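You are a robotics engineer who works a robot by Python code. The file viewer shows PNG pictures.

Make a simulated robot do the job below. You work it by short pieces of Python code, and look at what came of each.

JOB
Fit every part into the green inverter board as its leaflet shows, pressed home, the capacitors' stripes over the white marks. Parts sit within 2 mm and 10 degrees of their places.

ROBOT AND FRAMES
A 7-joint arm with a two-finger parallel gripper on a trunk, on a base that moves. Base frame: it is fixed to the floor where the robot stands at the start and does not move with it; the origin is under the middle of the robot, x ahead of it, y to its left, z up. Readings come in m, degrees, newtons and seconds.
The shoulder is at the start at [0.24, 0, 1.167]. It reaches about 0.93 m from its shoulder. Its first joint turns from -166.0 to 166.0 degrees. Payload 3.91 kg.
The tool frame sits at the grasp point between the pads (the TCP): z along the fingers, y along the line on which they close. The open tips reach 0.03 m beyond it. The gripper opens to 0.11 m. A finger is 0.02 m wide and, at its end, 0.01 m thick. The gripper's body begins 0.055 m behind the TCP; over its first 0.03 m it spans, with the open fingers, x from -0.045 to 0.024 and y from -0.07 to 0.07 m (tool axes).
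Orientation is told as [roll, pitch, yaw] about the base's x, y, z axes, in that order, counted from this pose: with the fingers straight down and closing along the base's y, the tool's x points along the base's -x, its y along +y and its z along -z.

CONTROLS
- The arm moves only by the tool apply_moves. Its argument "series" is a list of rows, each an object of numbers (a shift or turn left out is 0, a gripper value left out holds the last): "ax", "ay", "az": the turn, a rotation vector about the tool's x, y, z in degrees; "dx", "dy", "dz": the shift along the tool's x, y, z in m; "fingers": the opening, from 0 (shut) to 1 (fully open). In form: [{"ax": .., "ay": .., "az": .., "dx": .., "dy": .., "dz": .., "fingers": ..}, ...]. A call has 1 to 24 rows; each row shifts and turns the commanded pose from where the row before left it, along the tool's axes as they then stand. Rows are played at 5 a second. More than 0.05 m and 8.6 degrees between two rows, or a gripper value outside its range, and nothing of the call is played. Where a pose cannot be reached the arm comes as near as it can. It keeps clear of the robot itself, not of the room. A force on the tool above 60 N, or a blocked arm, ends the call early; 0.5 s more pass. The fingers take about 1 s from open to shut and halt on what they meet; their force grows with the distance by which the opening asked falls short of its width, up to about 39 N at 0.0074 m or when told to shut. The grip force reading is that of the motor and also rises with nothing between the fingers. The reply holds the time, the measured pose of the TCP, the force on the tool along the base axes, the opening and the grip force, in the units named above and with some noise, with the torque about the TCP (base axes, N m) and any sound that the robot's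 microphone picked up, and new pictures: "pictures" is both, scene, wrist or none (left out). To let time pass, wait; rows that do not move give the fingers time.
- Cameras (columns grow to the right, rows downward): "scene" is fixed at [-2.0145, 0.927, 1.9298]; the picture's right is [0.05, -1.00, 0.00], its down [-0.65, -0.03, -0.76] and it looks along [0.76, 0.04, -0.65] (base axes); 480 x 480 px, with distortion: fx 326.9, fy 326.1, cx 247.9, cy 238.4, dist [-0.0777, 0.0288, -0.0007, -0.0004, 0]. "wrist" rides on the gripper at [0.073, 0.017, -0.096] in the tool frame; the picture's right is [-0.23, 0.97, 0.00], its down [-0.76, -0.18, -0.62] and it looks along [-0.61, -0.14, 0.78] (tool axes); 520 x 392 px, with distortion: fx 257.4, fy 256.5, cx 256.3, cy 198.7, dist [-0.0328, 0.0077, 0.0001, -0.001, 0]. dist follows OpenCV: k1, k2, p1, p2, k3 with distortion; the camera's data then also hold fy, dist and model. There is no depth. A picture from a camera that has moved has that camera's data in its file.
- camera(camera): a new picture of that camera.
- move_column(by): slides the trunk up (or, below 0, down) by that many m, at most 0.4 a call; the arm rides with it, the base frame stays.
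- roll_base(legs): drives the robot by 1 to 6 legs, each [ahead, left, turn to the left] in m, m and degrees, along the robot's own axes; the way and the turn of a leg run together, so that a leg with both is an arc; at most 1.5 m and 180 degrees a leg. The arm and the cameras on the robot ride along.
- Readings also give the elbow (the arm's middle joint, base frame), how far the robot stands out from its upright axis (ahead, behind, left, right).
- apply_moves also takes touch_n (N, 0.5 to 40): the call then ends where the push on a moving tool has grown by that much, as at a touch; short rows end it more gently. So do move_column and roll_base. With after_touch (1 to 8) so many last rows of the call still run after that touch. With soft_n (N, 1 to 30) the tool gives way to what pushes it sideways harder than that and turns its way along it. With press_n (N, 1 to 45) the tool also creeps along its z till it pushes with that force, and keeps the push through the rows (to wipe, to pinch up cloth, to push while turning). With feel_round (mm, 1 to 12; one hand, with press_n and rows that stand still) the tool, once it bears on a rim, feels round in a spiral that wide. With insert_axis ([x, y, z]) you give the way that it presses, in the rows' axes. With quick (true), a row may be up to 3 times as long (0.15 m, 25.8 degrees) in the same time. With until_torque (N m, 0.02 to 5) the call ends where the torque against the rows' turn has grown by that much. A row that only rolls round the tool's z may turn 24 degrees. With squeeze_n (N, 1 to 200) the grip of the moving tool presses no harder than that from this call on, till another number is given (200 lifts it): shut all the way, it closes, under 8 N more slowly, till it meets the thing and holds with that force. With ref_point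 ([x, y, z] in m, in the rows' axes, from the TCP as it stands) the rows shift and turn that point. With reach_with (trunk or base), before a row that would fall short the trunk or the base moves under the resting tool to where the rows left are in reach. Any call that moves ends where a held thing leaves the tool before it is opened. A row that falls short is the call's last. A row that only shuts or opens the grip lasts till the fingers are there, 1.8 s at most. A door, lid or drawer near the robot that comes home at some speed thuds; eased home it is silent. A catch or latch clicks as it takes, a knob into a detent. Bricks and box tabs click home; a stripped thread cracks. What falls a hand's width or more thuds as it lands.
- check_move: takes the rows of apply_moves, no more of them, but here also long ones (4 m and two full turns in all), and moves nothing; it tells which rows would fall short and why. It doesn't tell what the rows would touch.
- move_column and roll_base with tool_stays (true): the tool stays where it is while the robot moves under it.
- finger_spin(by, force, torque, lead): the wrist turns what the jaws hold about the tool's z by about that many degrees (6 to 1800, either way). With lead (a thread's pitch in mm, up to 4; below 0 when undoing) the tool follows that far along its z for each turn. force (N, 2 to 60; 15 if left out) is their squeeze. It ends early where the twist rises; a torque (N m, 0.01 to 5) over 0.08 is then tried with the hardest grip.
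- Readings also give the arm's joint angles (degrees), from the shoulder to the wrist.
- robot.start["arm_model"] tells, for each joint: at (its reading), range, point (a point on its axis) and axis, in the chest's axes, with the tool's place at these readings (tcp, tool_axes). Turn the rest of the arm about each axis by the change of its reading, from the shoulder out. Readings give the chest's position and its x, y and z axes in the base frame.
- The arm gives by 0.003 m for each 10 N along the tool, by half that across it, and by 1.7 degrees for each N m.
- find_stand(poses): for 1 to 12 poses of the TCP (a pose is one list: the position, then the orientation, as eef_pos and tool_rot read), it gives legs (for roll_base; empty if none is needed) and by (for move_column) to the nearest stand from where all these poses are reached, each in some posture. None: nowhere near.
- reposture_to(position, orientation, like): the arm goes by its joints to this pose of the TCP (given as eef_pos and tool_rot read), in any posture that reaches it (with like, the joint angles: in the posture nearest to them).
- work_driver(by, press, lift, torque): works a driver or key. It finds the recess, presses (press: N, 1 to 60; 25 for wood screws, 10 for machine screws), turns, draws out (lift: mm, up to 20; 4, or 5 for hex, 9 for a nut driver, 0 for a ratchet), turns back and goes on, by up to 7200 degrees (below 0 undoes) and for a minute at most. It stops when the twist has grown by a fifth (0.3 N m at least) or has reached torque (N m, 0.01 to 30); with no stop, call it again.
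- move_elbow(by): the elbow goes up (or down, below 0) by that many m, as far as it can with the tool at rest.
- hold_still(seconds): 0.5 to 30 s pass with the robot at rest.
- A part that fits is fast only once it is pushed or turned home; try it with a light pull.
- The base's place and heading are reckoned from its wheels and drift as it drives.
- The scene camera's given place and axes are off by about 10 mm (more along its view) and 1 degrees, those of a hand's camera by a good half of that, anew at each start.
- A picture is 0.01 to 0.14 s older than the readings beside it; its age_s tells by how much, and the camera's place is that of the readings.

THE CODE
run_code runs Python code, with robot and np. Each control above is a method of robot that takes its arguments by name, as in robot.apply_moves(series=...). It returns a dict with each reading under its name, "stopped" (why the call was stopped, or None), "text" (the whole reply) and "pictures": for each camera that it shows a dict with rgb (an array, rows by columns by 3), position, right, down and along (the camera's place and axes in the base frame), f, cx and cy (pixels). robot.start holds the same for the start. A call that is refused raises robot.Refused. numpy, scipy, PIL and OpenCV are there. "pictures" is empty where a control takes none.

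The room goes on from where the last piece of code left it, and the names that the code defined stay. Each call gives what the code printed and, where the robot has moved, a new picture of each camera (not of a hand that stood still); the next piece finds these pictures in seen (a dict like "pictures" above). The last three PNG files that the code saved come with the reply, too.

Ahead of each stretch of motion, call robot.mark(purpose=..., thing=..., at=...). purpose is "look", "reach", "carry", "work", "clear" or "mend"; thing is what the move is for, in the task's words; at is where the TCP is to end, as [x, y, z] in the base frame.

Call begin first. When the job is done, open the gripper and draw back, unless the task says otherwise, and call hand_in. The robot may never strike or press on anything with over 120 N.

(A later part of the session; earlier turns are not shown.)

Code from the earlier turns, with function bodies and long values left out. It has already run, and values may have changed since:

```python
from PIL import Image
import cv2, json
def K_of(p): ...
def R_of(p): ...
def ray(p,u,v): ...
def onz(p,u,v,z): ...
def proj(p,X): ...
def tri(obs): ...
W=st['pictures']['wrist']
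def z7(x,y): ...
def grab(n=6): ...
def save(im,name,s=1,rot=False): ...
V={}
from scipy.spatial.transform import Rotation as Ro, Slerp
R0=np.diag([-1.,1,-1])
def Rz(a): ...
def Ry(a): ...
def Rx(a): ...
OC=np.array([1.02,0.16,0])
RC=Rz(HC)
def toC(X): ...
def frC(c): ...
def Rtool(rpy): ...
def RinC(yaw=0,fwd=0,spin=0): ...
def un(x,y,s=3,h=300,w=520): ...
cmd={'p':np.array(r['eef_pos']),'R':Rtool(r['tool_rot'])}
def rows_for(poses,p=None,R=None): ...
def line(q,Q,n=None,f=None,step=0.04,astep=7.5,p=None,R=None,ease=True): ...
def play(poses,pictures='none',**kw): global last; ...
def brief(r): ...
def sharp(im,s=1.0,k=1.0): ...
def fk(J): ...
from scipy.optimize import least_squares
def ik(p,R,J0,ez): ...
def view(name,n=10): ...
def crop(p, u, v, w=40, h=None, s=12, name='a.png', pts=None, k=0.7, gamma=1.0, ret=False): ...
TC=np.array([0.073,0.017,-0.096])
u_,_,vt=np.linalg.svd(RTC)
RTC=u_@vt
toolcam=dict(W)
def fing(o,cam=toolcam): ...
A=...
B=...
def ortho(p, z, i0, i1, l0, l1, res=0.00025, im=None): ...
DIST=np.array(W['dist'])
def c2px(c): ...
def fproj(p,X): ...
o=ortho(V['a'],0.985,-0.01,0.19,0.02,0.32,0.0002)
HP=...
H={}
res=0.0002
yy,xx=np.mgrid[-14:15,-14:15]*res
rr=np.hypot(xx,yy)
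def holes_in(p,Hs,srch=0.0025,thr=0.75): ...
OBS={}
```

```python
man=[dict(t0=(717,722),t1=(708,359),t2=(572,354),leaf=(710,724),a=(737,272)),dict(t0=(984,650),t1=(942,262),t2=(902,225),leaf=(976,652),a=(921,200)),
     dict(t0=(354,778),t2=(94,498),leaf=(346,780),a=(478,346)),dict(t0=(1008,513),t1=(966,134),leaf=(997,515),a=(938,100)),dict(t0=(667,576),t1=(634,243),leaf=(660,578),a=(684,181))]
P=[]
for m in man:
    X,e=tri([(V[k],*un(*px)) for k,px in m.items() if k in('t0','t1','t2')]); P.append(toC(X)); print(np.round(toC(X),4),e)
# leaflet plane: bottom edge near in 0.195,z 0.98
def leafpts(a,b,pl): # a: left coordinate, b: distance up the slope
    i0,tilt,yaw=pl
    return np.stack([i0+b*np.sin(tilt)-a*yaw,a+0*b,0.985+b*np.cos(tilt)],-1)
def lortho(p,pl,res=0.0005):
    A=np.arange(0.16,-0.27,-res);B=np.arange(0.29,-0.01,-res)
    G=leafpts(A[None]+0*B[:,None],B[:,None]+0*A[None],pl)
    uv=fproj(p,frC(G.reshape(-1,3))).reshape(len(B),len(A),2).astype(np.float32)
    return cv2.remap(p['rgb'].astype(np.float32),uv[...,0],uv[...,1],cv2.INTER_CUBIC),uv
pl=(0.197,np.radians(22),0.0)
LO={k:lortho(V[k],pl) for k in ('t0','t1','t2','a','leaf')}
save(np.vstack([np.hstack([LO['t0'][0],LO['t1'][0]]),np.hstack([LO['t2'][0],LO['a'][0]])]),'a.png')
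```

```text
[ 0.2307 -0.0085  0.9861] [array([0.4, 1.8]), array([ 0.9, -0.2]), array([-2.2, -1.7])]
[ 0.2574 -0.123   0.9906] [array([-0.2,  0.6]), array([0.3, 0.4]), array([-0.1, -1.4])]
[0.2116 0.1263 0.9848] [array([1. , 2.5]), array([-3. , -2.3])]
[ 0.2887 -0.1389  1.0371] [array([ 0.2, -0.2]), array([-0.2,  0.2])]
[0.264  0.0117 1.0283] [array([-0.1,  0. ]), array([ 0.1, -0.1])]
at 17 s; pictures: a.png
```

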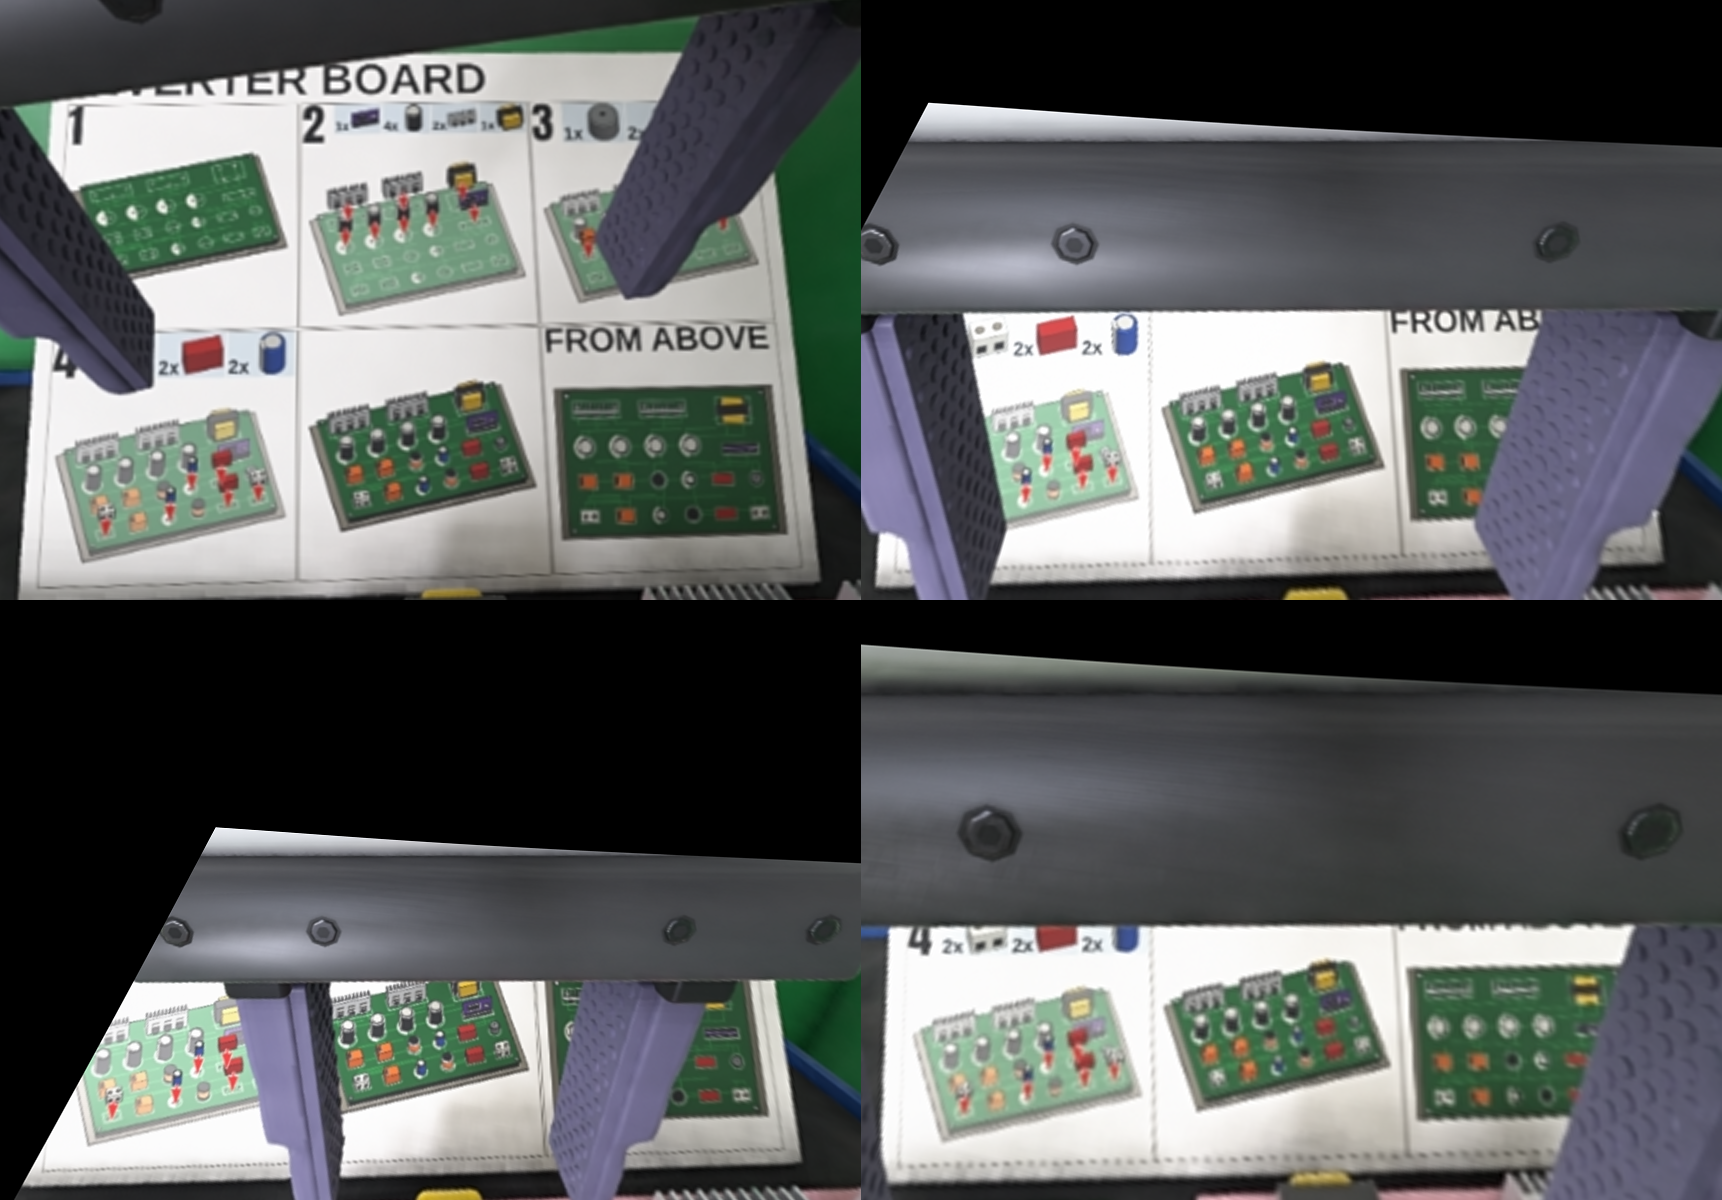

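```python
g0=LO['t0'][0].mean(2).astype(np.float32)
mask=np.zeros(g0.shape,np.uint8); mask[330:570,55:800]=255; mask[330:400,:165]=0
fs=cv2.goodFeaturesToTrack(g0,110,0.03,16,mask=mask,blockSize=7)[:,0].astype(int)
LOBS={k:{} for k in LO}
for k in LO:
    if k=='t0':
        for i,(x,y) in enumerate(fs): LOBS[k][i]=LO[k][1][y,x].astype(float)
        continue
    a,b=[],[]
    for i,(x,y) in enumerate(fs):
        T=LO['t0'][0][y-16:y+17,x-16:x+17]; y0=max(y-56,0);x0=max(x-56,0)
        m=cv2.matchTemplate(LO[k][0][y0:y+57,x0:x+57],T,cv2.TM_CCOEFF_NORMED); _,mx,_,l=cv2.minMaxLoc(m)
        if mx>0.75: a.append((x,y)); b.append((x0+l[0]+16,y0+l[1]+16))
    Hm,inl=cv2.findHomography(np.float32(a),np.float32(b),cv2.RANSAC,2.0)
    w=cv2.warpPerspective(LO[k][0],Hm,g0.shape[::-1],flags=cv2.INTER_CUBIC|cv2.WARP_INVERSE_MAP)
    for i,(x,y) in enumerate(fs):
        T=LO['t0'][0][y-12:y+13,x-12:x+13]
        m=cv2.matchTemplate(w[y-16:y+17,x-16:x+17],T,cv2.TM_CCOEFF_NORMED); _,mx,_,(lx,ly)=cv2.minMaxLoc(m)
        if mx<0.88 or min(lx,ly)==0 or max(lx,ly)==8: continue
        dx=0.5*(m[ly,lx-1]-m[ly,lx+1])/(m[ly,lx-1]-2*mx+m[ly,lx+1]); dy=0.5*(m[ly-1,lx]-m[ly+1,lx])/(m[ly-1,lx]-2*mx+m[ly+1,lx])
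        q=cv2.perspectiveTransform(np.float32([[[x+lx-4+dx,y+ly-4+dy]]]),Hm)[0,0]
        LOBS[k][i]=np.array([cv2.getRectSubPix(np.ascontiguousarray(LO[k][1][...,c]),(1,1),(float(q[0]),float(q[1])))[0,0] for c in (0,1)],float)
    print(k,len(a),inl.sum(),len(LOBS[k]))
def cp(u,v,x,y,w=35,s=10): return np.array([u+w-x/s,v+w-y/s])
FOBS=[(0.1101,1,1,cp(385,150,512,622)),(0.1101,1,-1,cp(385,150,515,262)),(0.1101,-1,1,cp(150,195,292,606)),(0.1101,-1,-1,cp(150,195,143,325)),
      (0.0649,1,1,cp(340,155,530,562)),(0.0649,1,-1,cp(340,155,502,215)),(0.0649,-1,1,cp(190,185,297,592)),(0.0649,-1,-1,cp(190,185,173,312))]
def orth(R):
    u,_,vt=np.linalg.svd(R); return u@vt
def toolpose(p):
    Rt=orth(R_of(p))@RTC.T; return p['position']-Rt@TC,Rt
for k in ('t0','t1','t2'):
    print(k,(toolpose(V[k])[0]-V[k]['eef'])@toolpose(V[k])[1],Ro.from_matrix(toolpose(V[k])[1]@R0.T).as_euler('xyz',degrees=True),V[k]['rot'])
from scipy.sparse import lil_matrix
def run_ba(views,use_f=True,sp=0.0005,sr=0.1):
    hk=[k for k in H if sum(k in OBS.get(v,{}) for v in views)>=1]
    lk=[i for i in range(len(fs)) if sum(i in LOBS.get(v,{}) for v in views)>=2]
    hi={k:i for i,k in enumerate(hk)}; li={k:i for i,k in enumerate(lk)}
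    L0=np.array([leafpts(np.array(0.16-fs[i][0]*0.0005),np.array(0.29-fs[i][1]*0.0005),pl) for i in lk])
    H0=np.array([H[k][:2] for k in hk])
    TP={v:toolpose(V[v]) for v in views}
    nv=len(views)
    def unpack(x):
        return x[:6],x[6:9],x[9:12],x[12:15],x[15:15+6*nv].reshape(nv,6),x[15+6*nv:15+6*nv+2*len(hk)].reshape(-1,2),x[15+6*nv+2*len(hk):].reshape(-1,3)
    def f(x,parts=False):
        he,bo,fg,bz,dv,dh,dl=unpack(x)
        tc=TC+he[:3]*1e-3; rtc=Ro.from_rotvec(he[3:],degrees=True).as_matrix()@RTC
        hh=H0+dh*1e-3; HH=frC(np.c_[hh,0.985+1e-3*bz[0]+np.radians(bz[1])*(hh[:,0]-0.09)+np.radians(bz[2])*(hh[:,1]-0.16)]); LL=frC(L0+dl*1e-3)
        out={}
        for j,v in enumerate(views):
            p,R=TP[v]
            if v in('a','leaf'): p=OC+Rz(bo[2])@(p-OC)+RC@np.array([bo[0],bo[1],0])*1e-3; R=Rz(bo[2])@R
            p=p+dv[j,:3]*1e-3; R=Ro.from_rotvec(dv[j,3:],degrees=True).as_matrix()@R
            cpos=p+R@tc; cR=R@rtc
            ks=[k for k in OBS.get(v,{})]
            if ks: out['h'+v]=((c2px((HH[[hi[k] for k in ks]]-cpos)@cR)-np.array([OBS[v][k] for k in ks]))/0.15).ravel()
            ks=[k for k in LOBS.get(v,{}) if k in li]
            if ks: out['l'+v]=((c2px((LL[[li[k] for k in ks]]-cpos)@cR)-np.array([LOBS[v][k] for k in ks]))/0.25).ravel()
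        if use_f:
            Pf=np.array([[sx*(0.01+fg[0]*1e-3),sy*(o/2+fg[1]*1e-3),0.03+fg[2]*1e-3] for o,sy,sx,_ in FOBS])
            out['f']=((c2px((Pf-tc)@rtc)-np.array([q[3] for q in FOBS]))/0.5).ravel()
        out['p']=np.r_[he[:3]/6,he[3:]/0.7,bo/[10,10,1],fg/[0.5,0.5,0.7],bz/[20,0.1,0.1],(dv[:,:3]/(sp*1e3)).ravel(),(dv[:,3:]/sr).ravel(),dl.ravel()/100,dh.ravel()/100]
        return out if parts else np.concatenate(list(out.values()))
    x0=np.zeros(15+6*nv+2*len(hk)+3*len(lk))
    s=least_squares(f,x0,loss='soft_l1',f_scale=2.0,max_nfev=40)
    cov=np.linalg.inv(s.jac.T@s.jac); sd=np.sqrt(np.diag(cov))
    he,bo,fg,bz,dv,dh,dl=unpack(s.x)
    np.set_printoptions(precision=4,suppress=True,linewidth=170)
    print('he',he.round(2),'sd',sd[:6].round(2));print('base',bo.round(2),'fing',fg.round(2),'bz',bz.round(2),sd[12].round(2));print(dv.round(2))
    print({k:round(float(np.sqrt(np.mean(v**2))),2) for k,v in f(s.x,True).items()})
    hh=H0+dh*1e-3
    return dict(he=he,bz=bz,H={k:np.r_[hh[i],0.985+1e-3*bz[0]] for k,i in hi.items()},L=L0+dl*1e-3,dv=dict(zip(views,dv)),bo=bo)
import time;t=time.time()
B0=run_ba(['a','leaf','t0','t1','t2'],False);print(time.time()-t)
B1=run_ba(['a','leaf','t0','t1','t2'],True)
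```

```text
t1 72 69 71
t2 54 44 49
a 87 83 84
leaf 110 110 109
t0 [-0.0002408   0.00040431  0.00174673] [ -7.91918601 -33.23566488  55.35676571] [-7.8, -33.2, 55.2]
t1 [2.06305674e-05 1.56674006e-03 1.42450806e-03] [-2.35105606e-02 -2.09684633e-01  4.21155797e+01] [-0.1, -0.3, 42.0]
t2 [-0.00049387  0.00068248 -0.00067265] [ 9.78011310e-03 -5.97488967e-02  4.21262699e+01] [-0.1, -0.2, 42.0]
he [ 2.9   0.65  1.93 -0.6  -0.02  1.74] sd [2.86 4.67 2.29 0.19 0.35 0.27]
base [0.85 2.61 0.23] fing [-0.  0.  0.] bz [12.32  0.07 -0.02] 3.34
[[ 1.18 -0.45 -3.24 -0.01  0.5   0.1 ]
 [-1.25  0.54  3.55 -0.1  -0.3  -0.15]
 [ 0.79  3.06  3.62  0.03 -0.39 -0.15]
 [-0.86 -1.24 -1.53  0.14  0.2  -0.08]
 [-5.21 -0.87  0.98  0.1   0.06 -0.  ]]
{'ha': 0.3, 'la': 0.44, 'lleaf': 0.27, 'lt0': 0.24, 'ht1': 0.32, 'lt1': 0.32, 'ht2': 0.25, 'lt2': 0.31, 'p': 0.93}
11.933534860610962
he [-3.53 -2.69  2.86 -0.35  0.52  0.63] sd [0.92 0.46 1.28 0.15 0.33 0.14]
base [-0.23  3.06  0.25] fing [ 0.14  1.71 -1.4 ] bz [12.21 -0.   -0.02] 3.47
[[ 1.11 -1.09 -2.52 -0.06  0.22 -0.04]
 [-1.12  1.15  1.15  0.11  0.01 -0.01]
 [-0.06  3.39  1.33  0.2  -0.02  0.01]
 [-2.36 -1.43 -0.59  0.01  0.1  -0.11]
 [-7.17 -0.92  2.17 -0.04 -0.03 -0.06]]
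{'ha': 0.26, 'la': 0.37, 'lleaf': 0.24, 'lt0': 0.21, 'ht1': 0.25, 'lt1': 0.25, 'ht2': 0.18, 'lt2': 0.31, 'f': 2.04, 'p': 0.92}
at 17 s; pictures: none, as the robot has not moved
```

```python
def sfm(views,freef=False):
    hk=[k for k in H if sum(k in OBS.get(v,{}) for v in views)>=1]
    lk=[i for i in range(len(fs)) if sum(i in LOBS.get(v,{}) for v in views)>=2]
    hi={k:i for i,k in enumerate(hk)}; li={k:i for i,k in enumerate(lk)}
    L0=np.array([leafpts(np.array(0.16-fs[i][0]*0.0005),np.array(0.29-fs[i][1]*0.0005),pl) for i in lk])
    H0=np.array([H[k][:2] for k in hk]); nv=len(views)
    def f(x,parts=False):
        fs_=x[0]; dv=x[1:1+6*nv].reshape(nv,6); dh=x[1+6*nv:1+6*nv+2*len(hk)].reshape(-1,2); dl=x[1+6*nv+2*len(hk):].reshape(-1,3)
        hh=H0+dh*1e-3; HH=frC(np.c_[hh,np.full(len(hh),0.985)]); LL=frC(L0+dl*1e-3); out={}
        sc=np.array([1+fs_/100,1+fs_/100,1])
        for j,v in enumerate(views):
            cpos=V[v]['position']+RC@dv[j,:3]*1e-3; cR=Ro.from_rotvec(RC@dv[j,3:],degrees=True).as_matrix()@orth(R_of(V[v]))
            ks=[k for k in OBS.get(v,{})]
            if ks: out['h'+v]=((c2px((HH[[hi[k] for k in ks]]-cpos)@cR*sc)-np.array([OBS[v][k] for k in ks]))/0.06).ravel()
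            ks=[k for k in LOBS.get(v,{}) if k in li]
            if ks: out['l'+v]=((c2px((LL[[li[k] for k in ks]]-cpos)@cR*sc)-np.array([LOBS[v][k] for k in ks]))/0.1).ravel()
        ds=[(np.linalg.norm(hh[hi[a]]-hh[hi[b]])-d)/0.00005 for a,b,d in [(('hs1',0),('hs1',2),0.048),(('hs2',0),('hs2',2),0.048),(('tr',0),('tr',1),0.022),(('tr',2),('tr',3),0.022),(('mod',0),('mod',2),0.036),(('f1',0),('f1',1),0.02),(('f2',0),('f2',1),0.02)]]
        out['d']=np.array(ds)
        out['p']=np.r_[fs_/(3 if freef else 0.001),(dv[:,:3]/20).ravel(),(dv[:,3:]/3).ravel(),dl.ravel()/300]
        return out if parts else np.concatenate(list(out.values()))
    s=least_squares(f,np.zeros(1+6*nv+2*len(hk)+3*len(lk)),method='lm')
    cov=np.linalg.inv(s.jac.T@s.jac); sd=np.sqrt(np.diag(cov))
    print('f%',s.x[0].round(2),sd[0].round(2)); print(np.c_[s.x[1:1+6*nv].reshape(nv,6).round(2),sd[1:1+6*nv].reshape(nv,6)[:,2:5].round(2)]); print({k:round(float(np.sqrt(np.mean(v**2))),2) for k,v in f(s.x,True).items()},f(s.x,True)['d'])
    return s
s=sfm(['a','leaf','t0','t1','t2']);s=sfm(['a','leaf','t0','t1','t2'],True)
```

```text
f% -0.0 0.0
[[-6.02  1.01  0.68 -0.16  0.03  0.12  0.64  0.11  0.17]
 [-1.45  1.89  4.83  0.02  0.08  0.15  0.88  0.11  0.22]
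 [ 0.99 -0.11  4.82  0.07  0.01 -0.06  0.87  0.11  0.22]
 [-1.85 -1.36  1.71 -0.16  0.16 -0.13  0.61  0.11  0.16]
 [-1.76 -0.66  0.42 -0.21  0.12 -0.15  0.55  0.11  0.2 ]]
{'ha': 0.49, 'la': 0.52, 'lleaf': 0.51, 'lt0': 0.47, 'ht1': 0.51, 'lt1': 0.47, 'ht2': 0.34, 'lt2': 0.64, 'd': 0.38, 'p': 0.05} [-0.1178 -0.3815 -0.0474 -0.1356  0.3078 -0.062   0.8673]
f% -0.72 0.53
[[-5.88  0.64 -0.67 -0.11  0.22  0.12  1.19  0.12  0.22]
 [-0.26  2.16  5.94  0.02  0.52  0.13  1.19  0.11  0.4 ]
 [ 2.17  0.16  5.91  0.06  0.45 -0.08  1.18  0.11  0.4 ]
 [-2.22 -1.59  0.57 -0.12  0.35 -0.12  1.05  0.11  0.21]
 [-2.8  -0.76 -0.44 -0.17  0.3  -0.14  0.85  0.11  0.24]]
{'ha': 0.49, 'la': 0.52, 'lleaf': 0.51, 'lt0': 0.47, 'ht1': 0.51, 'lt1': 0.47, 'ht2': 0.34, 'lt2': 0.64, 'd': 0.38, 'p': 0.06} [-0.1181 -0.3846 -0.0448 -0.1357  0.3124 -0.0602  0.8678]
at 17 s; pictures: none, as the robot has not moved
```

```python
_ls=least_squares
def least_squares(f,x0,**kw):
    if kw.get('loss')=='soft_l1' and kw.get('max_nfev')==40: return _ls(f,x0,method='lm')
    return _ls(f,x0,**kw)
B0=run_ba(['a','leaf','t0','t1','t2'],False)
B1=run_ba(['a','leaf','t0','t1','t2'],True)
```

```text
he [-4.41 -3.5   6.48  0.03  0.11  0.44] sd [1.02 4.59 1.68 0.14 0.23 0.17]
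base [-2.64  2.18  0.24] fing [0. 0. 0.] bz [-5.44  0.01  0.  ] 1.97
[[ 0.   -0.08 -0.25 -0.    0.02 -0.01]
 [-0.01  0.08 -0.05 -0.02 -0.01  0.  ]
 [-0.13  0.28  0.14  0.04 -0.02  0.03]
 [ 0.37 -0.36  0.47 -0.    0.01 -0.02]
 [-0.28  0.05 -0.27 -0.03 -0.   -0.01]]
{'ha': 0.19, 'la': 0.21, 'lleaf': 0.21, 'lt0': 0.19, 'ht1': 0.21, 'lt1': 0.19, 'ht2': 0.13, 'lt2': 0.26, 'p': 0.19}
he [-4.8  -2.61  7.81  0.09  0.17  0.25] sd [0.58 0.37 0.71 0.12 0.21 0.11]
base [-2.75  2.13  0.25] fing [-0.14  0.43 -0.52] bz [-6.82  0.   -0.  ] 1.3
[[ 0.21 -0.09 -0.23 -0.01 -0.03 -0.03]
 [-0.22  0.09 -0.15 -0.01  0.05  0.03]
 [-0.38  0.2   0.05  0.05  0.04  0.05]
 [ 0.48 -0.36  0.54 -0.01 -0.01 -0.03]
 [-0.15  0.12 -0.15 -0.04 -0.03 -0.02]]
{'ha': 0.19, 'la': 0.21, 'lleaf': 0.21, 'lt0': 0.19, 'ht1': 0.2, 'lt1': 0.19, 'ht2': 0.13, 'lt2': 0.26, 'f': 1.12, 'p': 0.21}
at 17 s; pictures: none, as the robot has not moved
```

```python
HE={}
def set_cal(B):
    HE['tc']=TC+B['he'][:3]*1e-3; HE['R']=Ro.from_rotvec(B['he'][3:],degrees=True).as_matrix()@RTC
    HE['B']=B
    for k,v in B['H'].items(): H[k]=v.copy()
    HE['zb']=0.985+1e-3*B['bz'][0]
def cal(name):
    p0=V[name]; p,R=toolpose(p0); B=HE['B']
    if name in('a','leaf'): bo=B['bo']; p=OC+Rz(bo[2])@(p-OC)+RC@np.array([bo[0],bo[1],0])*1e-3; R=Rz(bo[2])@R
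    if name in B['dv']: d=B['dv'][name]; p=p+d[:3]*1e-3; R=Ro.from_rotvec(d[3:],degrees=True).as_matrix()@R
    q=dict(p0); cR=R@HE['R']; q.update(position=p+R@HE['tc'],right=cR[:,0],down=cR[:,1],along=cR[:,2],tp=p,tR=R); return q
set_cal(B1)
for i in range(3): H[('t1',i)]=H[('t1',i)]+np.array([0.0007,0.0,0]); H[('t1',i)][2]=HE['zb']
for k,l in HP.items(): print(k,[np.round(H[(k,i)][:2]*1000,1).tolist() for i in range(len(l))])
C={k:cal(k) for k in V}
f1=crop(C['t2'],254,130,40,s=11,name='a.png',gamma=0.6)
f2=crop(C['t1'],228,145,30,s=14,name='b.png',gamma=0.6)
f3=crop(C['a'],231,184,22,s=18,name='c.png',gamma=0.6)
```

```text
hs1 [[156.6, 280.8], [149.0, 256.9], [157.7, 233.2]]
hs2 [[158.6, 193.6], [151.3, 169.6], [159.9, 146.0]]
tr [[165.1, 87.5], [165.7, 65.6], [143.4, 87.0], [143.9, 65.2]]
c1 [[106.9, 276.8], [107.3, 266.8]]
c2 [[108.1, 231.1], [108.4, 221.2]]
c3 [[109.3, 185.5], [109.5, 175.5]]
c4 [[110.3, 139.9], [110.5, 130.0]]
mod [[105.6, 88.1], [106.2, 63.3], [106.5, 52.3]]
r1 [[64.4, 277.7], [68.6, 264.9], [60.7, 264.8]]
r2 [[65.5, 232.1], [69.7, 219.4], [61.8, 219.1]]
l1 [[66.7, 184.5], [66.8, 174.6]]
b1 [[67.7, 142.5], [67.8, 135.4]]
f1 [[68.6, 106.1], [69.0, 86.3]]
bz [[69.7, 56.5], [69.9, 48.5]]
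t1 [[25.5, 272.6], [18.5, 278.4], [18.7, 266.4]]
r3 [[22.8, 231.1], [27.0, 218.3], [19.2, 218.1]]
b2 [[24.0, 182.2], [24.2, 174.9]]
l2 [[24.9, 142.9], [25.2, 132.9]]
f2 [[25.8, 105.3], [26.3, 85.2]]
t2 [[31.0, 51.5], [24.0, 57.3], [24.2, 45.5]]
at 17 s; pictures: a.png, b.png, c.png
```

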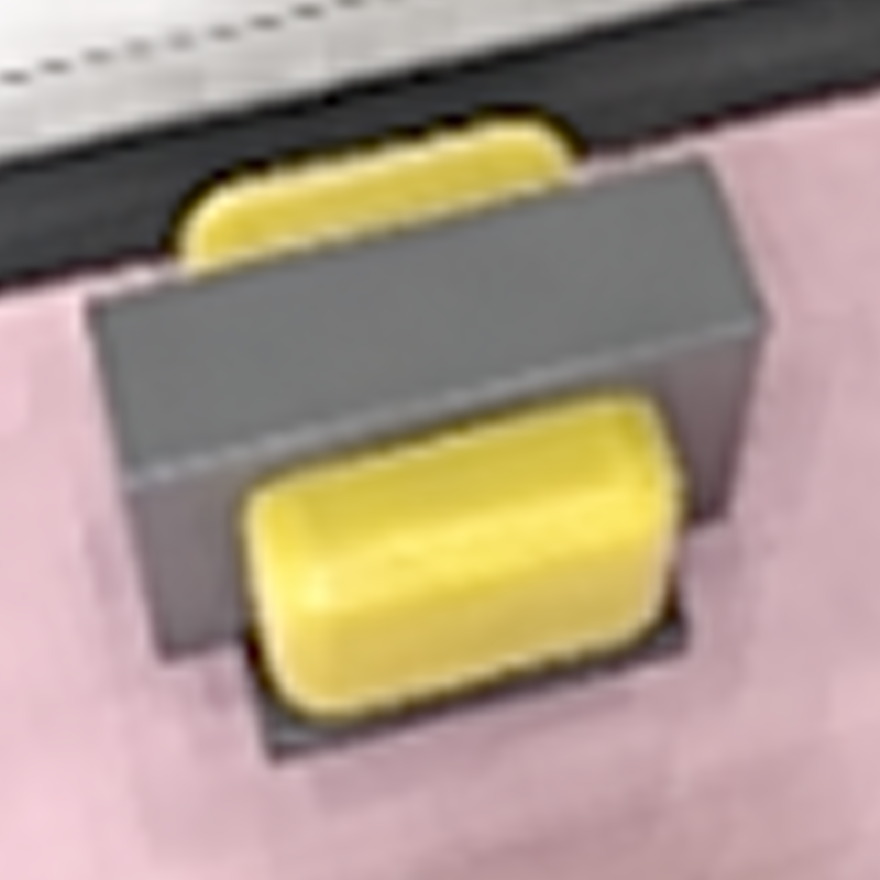

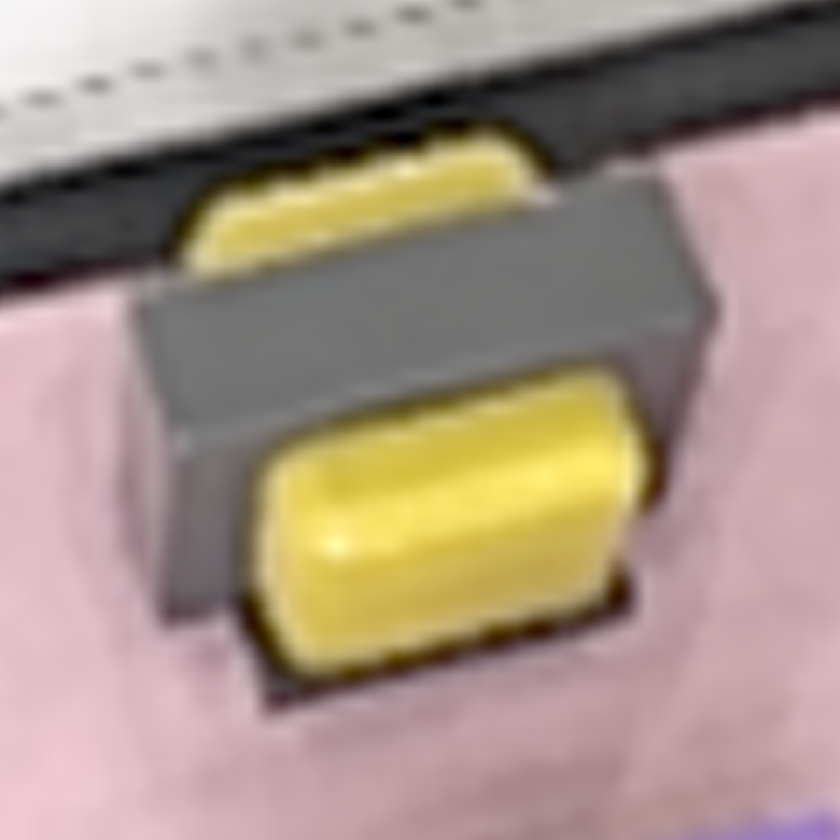

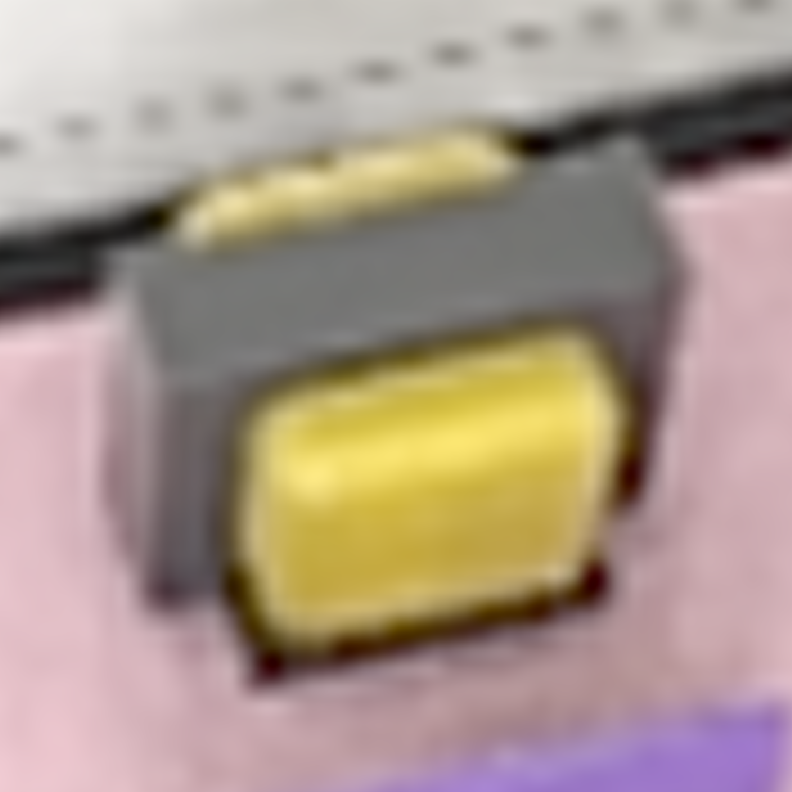

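```python
for nm,a,b,c in [('tBL',(85,300),(128,298),(115,255)),('tBR',(706,155),(658,168),(632,142)),('tFR',(770,322),(718,312),(686,272)),('tFL',(124,482),(172,440),(160,372)),
   ('cFL',(163,664),(165,628),(152,610)),('cFR',(730,520),(662,505),(640,505)),('bFL',(270,768),(268,718),(250,690)),('bFR',(690,654),(635,616),(610,598))]:
    X,e=tri([(C['t2'],*f1(*a)),(C['t1'],*f2(*b)),(C['a'],*f3(*c))]); print(nm,np.round(toC(X)*1000,1),e)
for nm,o in dict(foam=[('t1',(716,458)),('t0',(706,846)),('a',(745,348))],
   cap1=[('t2',(1155,584)),('t1',(1122,508)),('a',(1047,373))],cap2=[('t2',(1343,526)),('t1',(1248,474))],cap3=[('t2',(1516,474)),('t1',(1368,440)),('a',(1240,328))],ind=[('t2',(1465,746)),('t1',(1324,613)),('a',(1196,449))],
   hsFL=[('t2',(1118,401)),('t1',(1095,396))],hsFR=[('t2',(1314,355)),('t1',(1235,360))],modR=[('t2',(918,650)),('t1',(966,550)),('a',(932,398))],modL=[('t2',(702,708)),('t1',(822,594)),('a',(827,432))],modB=[('t2',(720,763)),('t1',(829,634)),('a',(830,467))],rel=[('t1',(934,767)),('a',(906,543))]).items():
    X,e=tri([(C[k],*un(*px)) for k,px in o]); print(nm,np.round(toC(X)*1000,1),e)
pa,pb=H[('hs1',0)],H[('tr',1)]
print('board yaw',[np.degrees(np.arctan2((H[b]-H[a])[0],(H[a]-H[b])[1])) for a,b in [(('c1',0),('c4',1)),(('c1',0),('c4',0)),(('r2',0),('bz',1)),(('hs1',0),('hs2',2))]])
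```

```text
tBL [ 173.7  -42.8 1007.5] [array([ 0. , -0.2]), array([0.1, 0.2]), array([-0.1, -0. ])]
tBR [ 174.1  -85.1 1009.1] [array([0.3, 0.1]), array([-0.1,  0. ]), array([-0.1, -0. ])]
tFR [ 162.4  -86.  1006.9] [array([0.4, 0. ]), array([-0. ,  0.1]), array([-0.2, -0. ])]
tFL [ 160.3  -42.9 1009.8] [array([0.6, 0.4]), array([-0.1,  0. ]), array([-0.2, -0.2])]
cFL [160.1 -43.3 976.8] [array([0.1, 0.1]), array([-0.,  0.]), array([-0.1, -0. ])]
cFR [161.5 -85.9 975.6] [array([0.4, 0.1]), array([-0.,  0.]), array([-0.2, -0. ])]
bFL [151.3 -49.3 976.1] [array([ 0.1, -0. ]), array([0.1, 0.1]), array([-0.1, -0. ])]
bFR [151.7 -79.6 978.5] [array([0.3, 0.1]), array([-0., -0.]), array([-0.2, -0. ])]
foam [188.8  -9.4 977.1] [array([ 0. , -0.1]), array([-0.1, -0.1]), array([0.1, 0.1])]
cap1 [ 123.5 -135.9 1007.2] [array([0.1, 0.1]), array([ 0.5, -0.4]), array([-0.4,  0.2])]
cap2 [ 124.7 -185.  1007.6] [array([ 0.2, -0.4]), array([-0.2,  0.2])]
cap3 [ 125.8 -235.1 1007.6] [array([ 0.8, -0.6]), array([-0.5,  0.1]), array([-0. ,  0.2])]
ind [  79.1 -190.4  993.3] [array([0.4, 0.1]), array([ 0.2, -0.4]), array([-0.3,  0.3])]
hsFL [ 162.6 -143.8 1016.4] [array([ 0.5, -1.8]), array([-0.4,  1.2])]
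hsFR [ 164.  -201.  1016.1] [array([-0.1, -0.7]), array([0. , 0.5])]
modR [ 122.6  -80.5 1007.7] [array([-0.2, -0.1]), array([0.2, 0.1]), array([-0.,  0.])]
modL [124.7 -34.2 992.6] [array([-0.4, -0.6]), array([0.1, 0.5]), array([ 0.1, -0. ])]
modB [116.5 -35.  973.8] [array([ 0.2, -0.1]), array([0.3, 0.2]), array([-0.3, -0.1])]
rel [ 68.8 -52.9 991.4] [array([ 0.2, -0. ]), array([-0.2,  0. ])]
board yaw [np.float64(1.438519139252756), np.float64(1.4504730062298388), np.float64(1.3748313329883803), np.float64(1.3792854761596034)]
at 17 s; pictures: none, as the robot has not moved
```

```python
from scipy.ndimage import map_coordinates
least_squares=_ls
L=B1['L']; A_=np.c_[np.ones(len(L)),L[:,1],L[:,2]-1.0]; lp=np.linalg.lstsq(A_,L[:,0],rcond=None)[0]; print('leaflet plane',lp,np.std(A_@lp-L[:,0]))
def seg(a,b,d=0.8,trim=0.8):
    a=np.array(a,float);b=np.array(b,float);l=np.linalg.norm(b-a);n=max(2,int((l-2*trim)/d))
    t=np.linspace(trim/l,1-trim/l,n)[:,None]; return np.c_[a+(b-a)*t,np.repeat(((b-a)/l)[None],n,0)]
def circ(r,z,a0=0,a1=360,n=60):
    a=np.radians(np.linspace(a0,a1,n,endpoint=False)); return np.c_[r*np.cos(a),r*np.sin(a),np.full(n,z),-np.sin(a),np.cos(a),0*a]
def rect(x0,x1,y0,y1,z,sides='fblr',trim=0.8):
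    o=[]
    if 'f' in sides:o.append(seg((x0,y0,z),(x0,y1,z),trim=trim))
    if 'b' in sides:o.append(seg((x1,y0,z),(x1,y1,z),trim=trim))
    if 'r' in sides:o.append(seg((x0,y0,z),(x1,y0,z),trim=trim))
    if 'l' in sides:o.append(seg((x0,y1,z),(x1,y1,z),trim=trim))
    return np.vstack(o)
def finger_mask(o):
    m=np.zeros((392,520),np.uint8)
    for s in(-1,1):
        P=np.array([[x,s*(o/2+y),z] for x in(-0.0103,0.0103) for y,z in[(0,0.0298),(0.011,0.0298),(0,-0.04),(0.022,-0.04),(0.016,0.015)]])
        cv2.fillConvexPoly(m,cv2.convexHull(np.round(c2px((P-HE['tc'])@HE['R'])).astype(np.int32)),1)
    cv2.fillConvexPoly(m,np.array([[0,305],[520,232],[520,392],[0,392]]),1)
    return cv2.dilate(m,np.ones((5,5),np.uint8))
def place(M,q):
    # q: in,left,z (mm), yaw, roll(about in), pitch(about left) in degrees -> base frame points, tangents
    R=Rz(q[3])@Ry(q[5])@Rx(q[4]); return frC((M[:,:3]@R.T+q[:3])*1e-3),M[:,3:]@R.T@RC.T
def efit(cams,model,x0,sig,iters=(3,2,1.2,1.0,0.8),show=None,s=10,w=40,gamma=0.7,minfo=False):
    # model(x,cam)->(points,tangents); sig: prior sd for each parameter (0 = fixed)
    x0=np.array(x0,float);sig=np.array(sig,float);fr=sig>0;x=x0.copy()
    ms=[finger_mask(c['open']) for c in cams]
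    ims=[255*(np.clip(c['rgb'],0,255)/255)**0.8 for c in cams]
    for rad in iters:
        T=[]
        for c,m,im in zip(cams,ms,ims):
            P,D=model(x,c);uv=fproj(c,P);t=fproj(c,P+D*1e-4)-uv;t/=np.linalg.norm(t,axis=1)[:,None];n=np.c_[-t[:,1],t[:,0]]
            ok=(uv[:,0]>3)&(uv[:,0]<516)&(uv[:,1]>3)&(uv[:,1]<388);ii=np.clip(np.round(uv).astype(int),0,[519,391]);ok&=m[ii[:,1],ii[:,0]]==0
            ds=np.arange(-2*rad-0.5,2*rad+0.51,0.1);S_=uv[:,None]+n[:,None]*ds[None,:,None]
            pr=sum(np.stack([map_coordinates(im[...,k],[S_[...,1]+t[:,1:2]*e,S_[...,0]+t[:,0:1]*e],order=1,mode='nearest') for k in range(3)],-1) for e in(-0.7,0,0.7))/3
            from scipy.ndimage import gaussian_filter1d as g1
            g=np.linalg.norm(g1(pr,5,axis=1,order=1,mode='nearest'),axis=2)*10
            pk=np.zeros_like(g);pk[:,1:-1]=(g[:,1:-1]>=g[:,2:])&(g[:,1:-1]>g[:,:-2])
            sc=pk*g*np.exp(-0.5*(ds/rad)**2);j=sc.argmax(1);gm=g[np.arange(len(j)),j]
            ok&=(sc.max(1)>3)
            T.append((uv+n*ds[j][:,None],n,ok*np.minimum(gm/30,1)))
        def f(y):
            z=x.copy();z[fr]=y
            r=np.concatenate([((fproj(c,model(z,c)[0])-tg)*n).sum(1)*wt/0.4 for c,(tg,n,wt) in zip(cams,T)])
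            r=np.sign(r)*np.sqrt(2*np.log1p(0.5*r*r))
            return np.r_[r,(y-x0[fr])/sig[fr]]
        so=_ls(f,x[fr],method='lm');x[fr]=so.x
    sd=np.zeros(len(x));sd[fr]=np.sqrt(np.diag(np.linalg.inv(so.jac.T@so.jac)))
    if show:
        out=[]
        for c in cams:
            uv=fproj(c,model(x,c)[0]);ce=(uv.max(0)+uv.min(0))/2;ww=w or int((uv.max(0)-uv.min(0)).max()/2+10);ss=s if w else 640/(2*ww)
            o=crop(c,*ce,ww,s=ss,ret=True,gamma=gamma,k=0.4);u0,v0=np.round(ce)
            for p_ in uv: cv2.circle(o,(int((u0+ww-p_[0])*ss*16),int((v0+ww-p_[1])*ss*16)),20,(0,255,255),-1,cv2.LINE_AA,4)
            out.append(cv2.resize(o,(640,640)))
        if show is True: HE['show']=out
        else: Image.fromarray(np.hstack(out)).save(show)
    if minfo: print('  fit',x.round(2),'sd',sd.round(2),'rms',round(float(np.sqrt(np.mean(so.fun**2))),2),'n',[int((t[2]>0).sum()) for t in T])
    return x
def m_tr(x,c):
    a,b,h,e=x[6:10]
    M=np.vstack([rect(-a/2,a/2,-b/2,b/2,h),seg((-a/2,b/2,0),(-a/2,b/2,h)),seg((-a/2,-b/2,0),(-a/2,-b/2,h)),seg((-e/2,-15,0),(-e/2,15,0))]) if False else None
    U=np.vstack([rect(-6.5,6.5,-21.5,21.5,32),seg((-6.5,21.5,0),(-6.5,21.5,32)),seg((-6.5,-21.5,12),(-6.5,-21.5,32)),seg((-6.5,21.5,0),(-6.5,16,0))])
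    U[:,:3]*=[a/13,b/43,h/32]
    Bs=seg((-e/2,-15,0),(-e/2,15,0))
    return place(np.vstack([U,Bs]),x[:6])
xt=efit([C['t2'],C['t1'],C['a']],m_tr,[167.6,-64.2,976.5,1.4,0,0,13,43,32,32],[3,3,3,5,0,0,1,1,2,2],show='a.png',w=0,minfo=True)
```

```text
leaflet plane [ 0.2314 -0.0063  0.4915] 0.004928628672610764
Traceback (most recent call last):
  File "code25", line 70, in <module>
    xt=efit([C['t2'],C['t1'],C['a']],m_tr,[167.6,-64.2,976.5,1.4,0,0,13,43,32,32],[3,3,3,5,0,0,1,1,2,2],show='a.png',w=0,minfo=True)
  File "code25", line 30, in efit
    ms=[finger_mask(c['open']) for c in cams]
                    ~^^^^^^^^
KeyError: 'open'
at 17 s; pictures: none, as the robot has not moved
```

```python
for k in('a','leaf'): V[k]['open']=0.1101; C[k]['open']=0.1101
xt=efit([C['t2'],C['t1'],C['a']],m_tr,[167.6,-64.2,976.5,1.4,0,0,13,43,32,32],[3,3,3,5,0,0,1,1,2,2],show='a.png',w=0,minfo=True)
```

```text
fit [168.7  -64.2  975.27   1.31   0.     0.    15.69  42.98  28.51  33.19] sd [0.13 0.06 0.33 0.14 0.   0.   0.07 0.1  0.29 0.25] rms 0.81 n [216, 222, 227]
at 17 s; pictures: a.png
```

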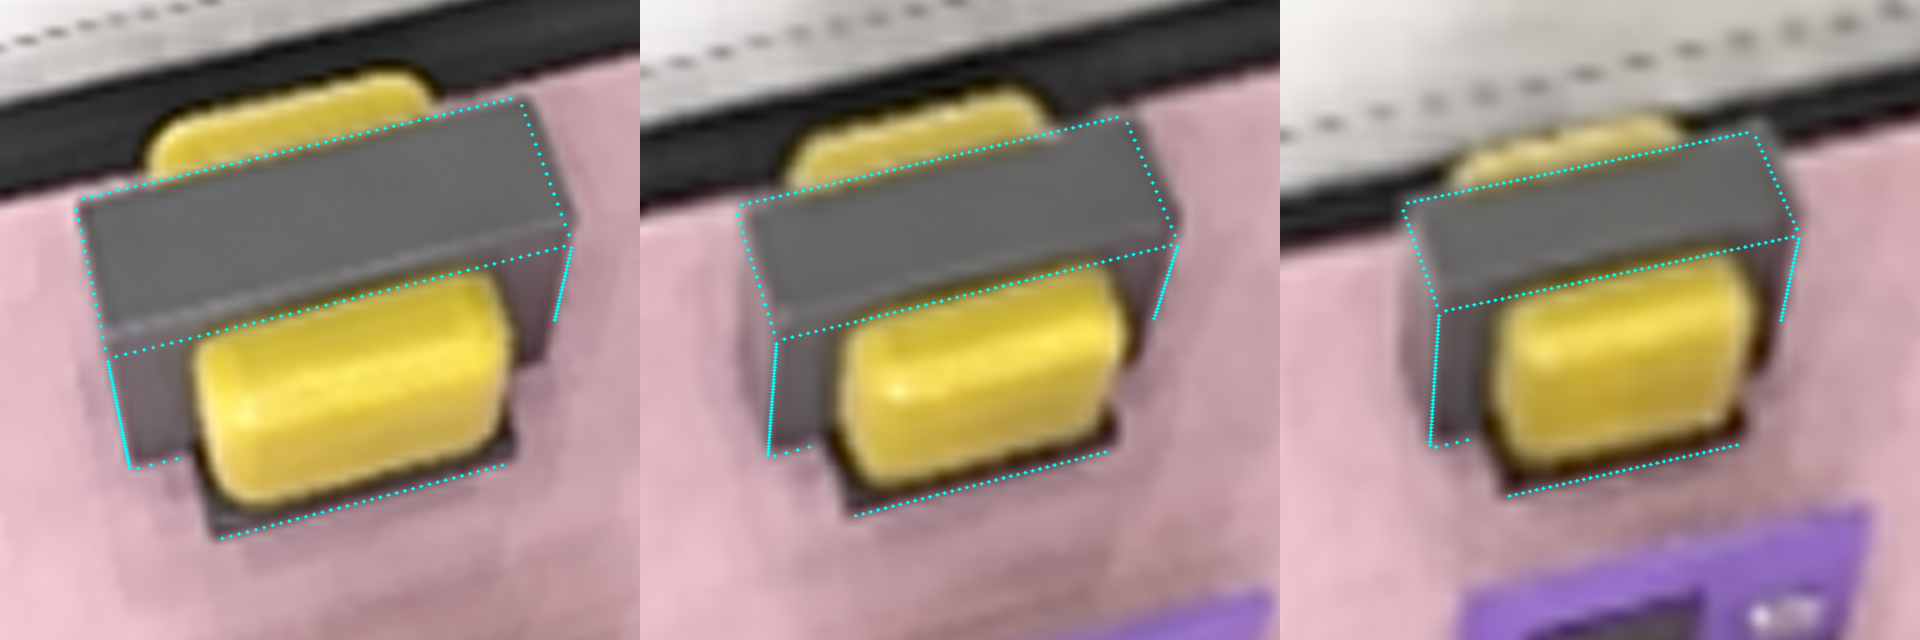

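```python
def P_(i,l,z): return frC(np.array([i,l,z])*1e-3)
def path(*legs):
    # legs: (pos, R, n rows, opening in mm or None)
    out=[];p,R=cmd['p'],cmd['R']
    for q,Q,n,o in legs:
        out+=line(q,Q,n=n,f=None if o is None else o/110.1,p=p,R=R);p,R=q,Q
    return out
YB=1.4; QB=RinC(YB)
robot.mark(purpose="reach",thing="transformer",at=P_(167.6,-64.2,1016.5).tolist())
r=play(path((P_(167.6,-64.2,1050),QB,2,55),(P_(167.6,-64.2,1016.5),QB,3,None),(P_(167.6,-64.2,1016.5),QB,1,None))); brief(r)
view('tr_g0'); C['tr_g0']=cal('tr_g0'); print(toC(C['tr_g0']['tp']))
f1=crop(C['tr_g0'],260,170,75,s=7,name='a.png',gamma=0.6)
```

```text
t 18.3 C [ 0.1679 -0.0625  1.0158] cmd [ 0.1676 -0.0642  1.0165] rot [0.0, 0.0, 43.6] F [-0.1, -0.3, 0.1] M [-0.01, 0.0, -0.02] open 0.0546 gf 0.1 stop None J [59.9, 95.2, -86.4, 107.4, -83.9, 91.9, -133.5]
[ 0.1692 -0.0616  1.0141]
at 18 s; pictures: scene, wrist, a.png
```

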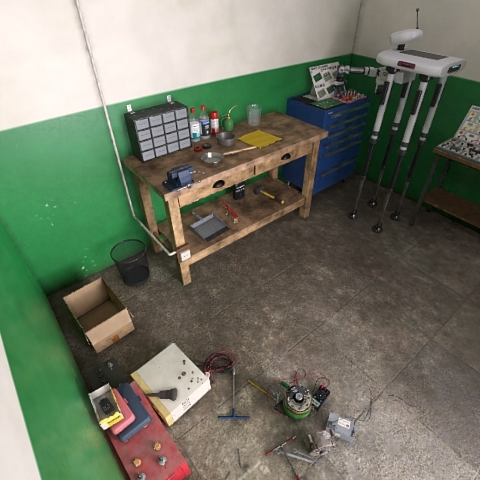

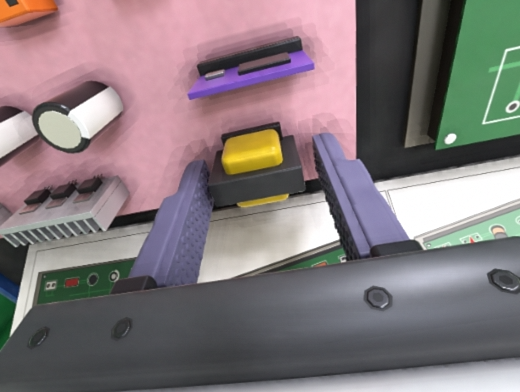

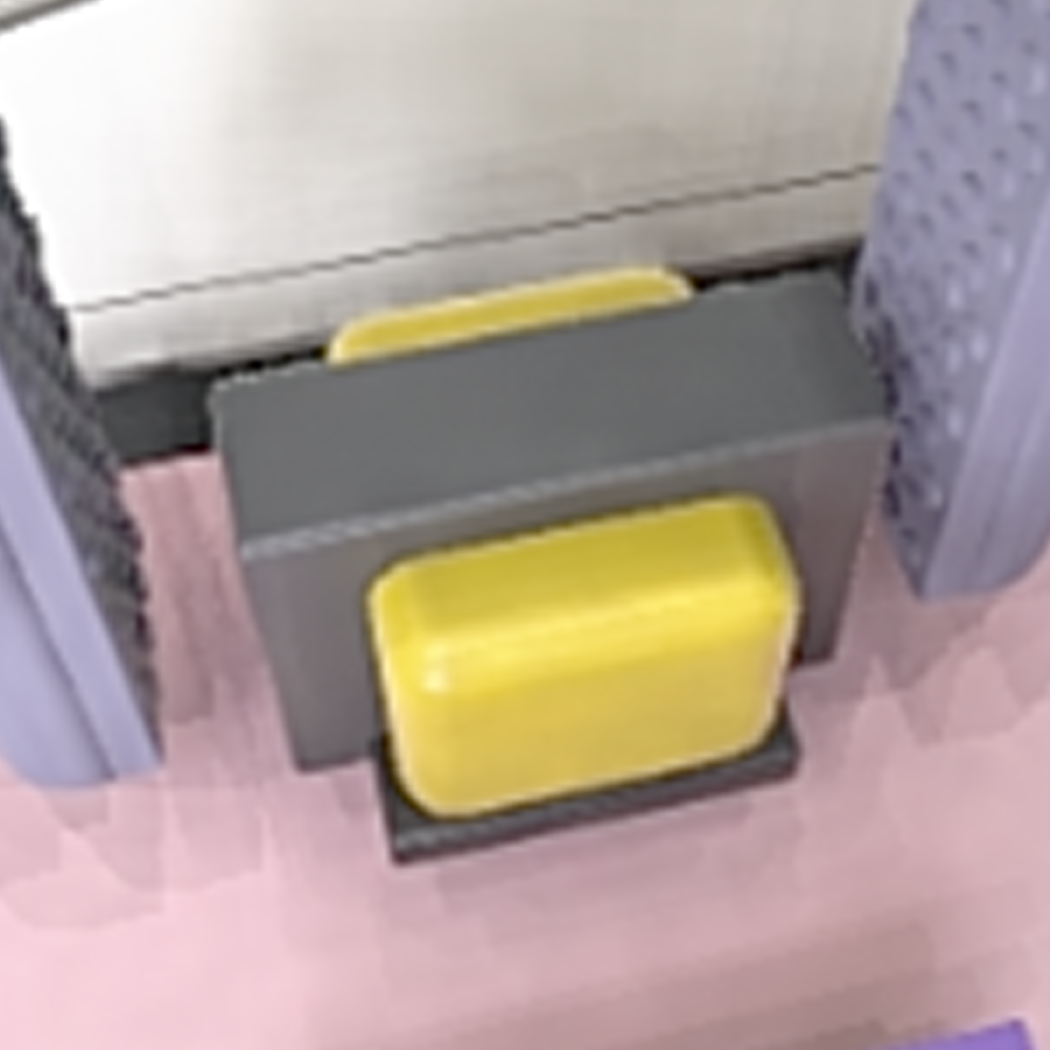

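```python
def m_tr(x,c):
    a,b,h,e=x[6:10]
    U=np.vstack([rect(-6.5,6.5,-21.5,21.5,32,'blr'),seg((-6.5,21.5,0),(-6.5,21.5,32)),seg((-6.5,-21.5,12),(-6.5,-21.5,32)),seg((-6.5,21.5,0),(-6.5,16,0))])
    U[:,:3]*=[a/13,b/43,h/32]
    Bs=seg((-e/2,-15,0),(-e/2,15,0))
    return place(np.vstack([U,Bs]),x[:6])
f1=lambda x,y:(260+75-x/7,170+75-y/7)
for nm,px,z in [('tBL',(210,388),1008.3),('tBR',(835,265),1008.3),('tFR',(895,415),1008.3),('tFL',(243,553),1008.3),('cFL',(300,772),976.5),('cFR',(835,662),976.5),('bFL',(397,866),976.5),('bFR',(798,773),976.5)]:
    print(nm,np.round(toC(onz(C['tr_g0'],*f1(*px),z/1000))*1000,1))
for i in range(4):
    r=robot.hold_still(seconds=0.5); p=robot.camera(camera='wrist')['pictures']['wrist']
    print(np.round(toC(r['eef_pos'])*1000,1),np.round(toC(toolpose(p)[0])*1000,1),r['tool_rot'],r['force'],r['joint angles'],r['chest position'],r['robot x, y, heading'])
last=r
```

```text
tBL [ 172.7  -41.9 1008.3]
tBR [ 174.5  -84.7 1008.3]
tFR [ 161.6  -84.7 1008.3]
tFL [ 159.9  -42.7 1008.3]
cFL [160.1 -42.8 976.5]
cFR [160.6 -84.6 976.5]
bFL [151.4 -48.7 976.5]
bFR [152.3 -79.1 976.5]
[ 167.8  -62.6 1016. ] [ 169.1  -61.6 1014.4] [0.0, -0.1, 43.6] [0.1, -0.6, -0.4] [59.9, 95.2, -86.3, 107.4, -83.9, 91.9, -133.5] [0.7273, -0.1255, 1.1703] [0.6217, -0.2213, 42.3]
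[ 167.9  -62.6 1016.1] [ 169.2  -61.7 1014.4] [0.0, -0.1, 43.6] [0.4, -0.4, -0.4] [59.9, 95.3, -86.3, 107.4, -83.9, 91.9, -133.5] [0.7273, -0.1255, 1.1703] [0.6217, -0.2213, 42.3]
[ 167.9  -62.6 1016. ] [ 169.1  -61.7 1014.4] [0.0, -0.1, 43.6] [0.0, -0.7, 0.9] [59.9, 95.3, -86.3, 107.4, -83.9, 91.9, -133.5] [0.7273, -0.1255, 1.1703] [0.6217, -0.2213, 42.3]
[ 167.9  -62.6 1016. ] [ 169.2  -61.7 1014.4] [0.0, -0.1, 43.6] [0.6, -0.2, -0.5] [59.9, 95.3, -86.3, 107.4, -83.9, 91.9, -133.5] [0.7273, -0.1255, 1.1703] [0.6217, -0.2213, 42.3]
at 20 s; pictures: scene, wrist
```

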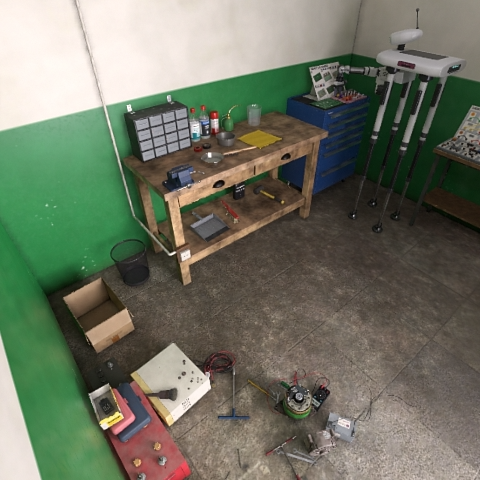

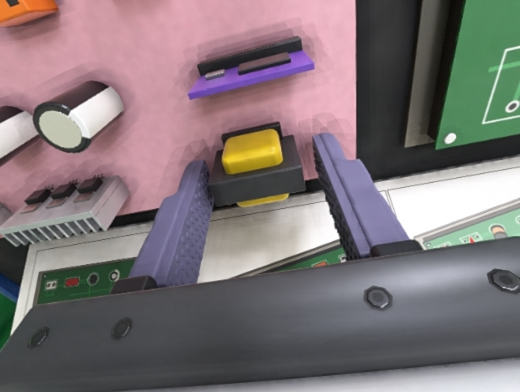

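```python
def cC(): return toC(cmd['p'])*1000
def shift(d): return frC((cC()+np.array(d))*1e-3)
def now():
    p=robot.camera(camera='wrist')['pictures']['wrist']; a,R=toolpose(p); return toC(a)*1000,Ro.from_matrix(RC.T@R@R0.T).as_euler('xyz',degrees=True)
def brief(r):
    a,e=now()
    print('t',r['clock'],'pos',a.round(1),'rot',e.round(2),'cmd',cC().round(1),'F',(np.array(r['force'])@RC).round(1),'M',(np.array(r['moment'])@RC).round(2),'open',round(r['opening']*1000,1),'gf',r['gripper_force'],'stop',r['stopped'],'J7',r['joint angles'][6])
    std=('clock','eef_pos','tool_rot','force:','moment','opening','gripper_force','joint angles','elbow','trunk','robot x','stands out','chest')
    for l in r['text'].split('\n'):
        if not l.startswith(std): print('   |',l)
q=shift([-1.7,-2.0,0.5])
r=play(path((q,QB,1,50),(q,QB,1,0))); brief(r)
robot.mark(purpose="carry",thing="transformer",at=P_(154.5,76.3,1018).tolist())
r=play(path((shift([0,0,4]),QB,1,None),(shift([0,0,14]),QB,1,None),(shift([0,0,30]),QB,1,None))); brief(r)
view('tr_up'); C['tr_up']=cal('tr_up')
f1=crop(C['tr_up'],260,170,75,s=7,name='a.png',gamma=0.6)
```

```text
t 21.5 pos [ 167.6  -65.1 1014.1] rot [0.03 0.01 1.64] cmd [ 165.9  -66.2 1017. ] F [-0.6 -1.1  0.2] M [ 0.03 -0.01  0.  ] open 43.2 gf 38.8 stop None J7 -133.6
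   | joints allow a turn about the tool's z of: [310.0, -30.0]
   | stops so far: 1
t 22.6 pos [ 167.7  -66.  1044. ] rot [-0.01  0.01  1.54] cmd [ 165.9  -66.2 1047. ] F [ 0.4  0.9 -2.2] M [ 0.01 -0.01  0.01] open 43.2 gf 39.2 stop None J7 -134.0
   | joints allow a turn about the tool's z of: [310.0, -30.0]
   | stops so far: 1
at 23 s; pictures: scene, wrist, a.png
```

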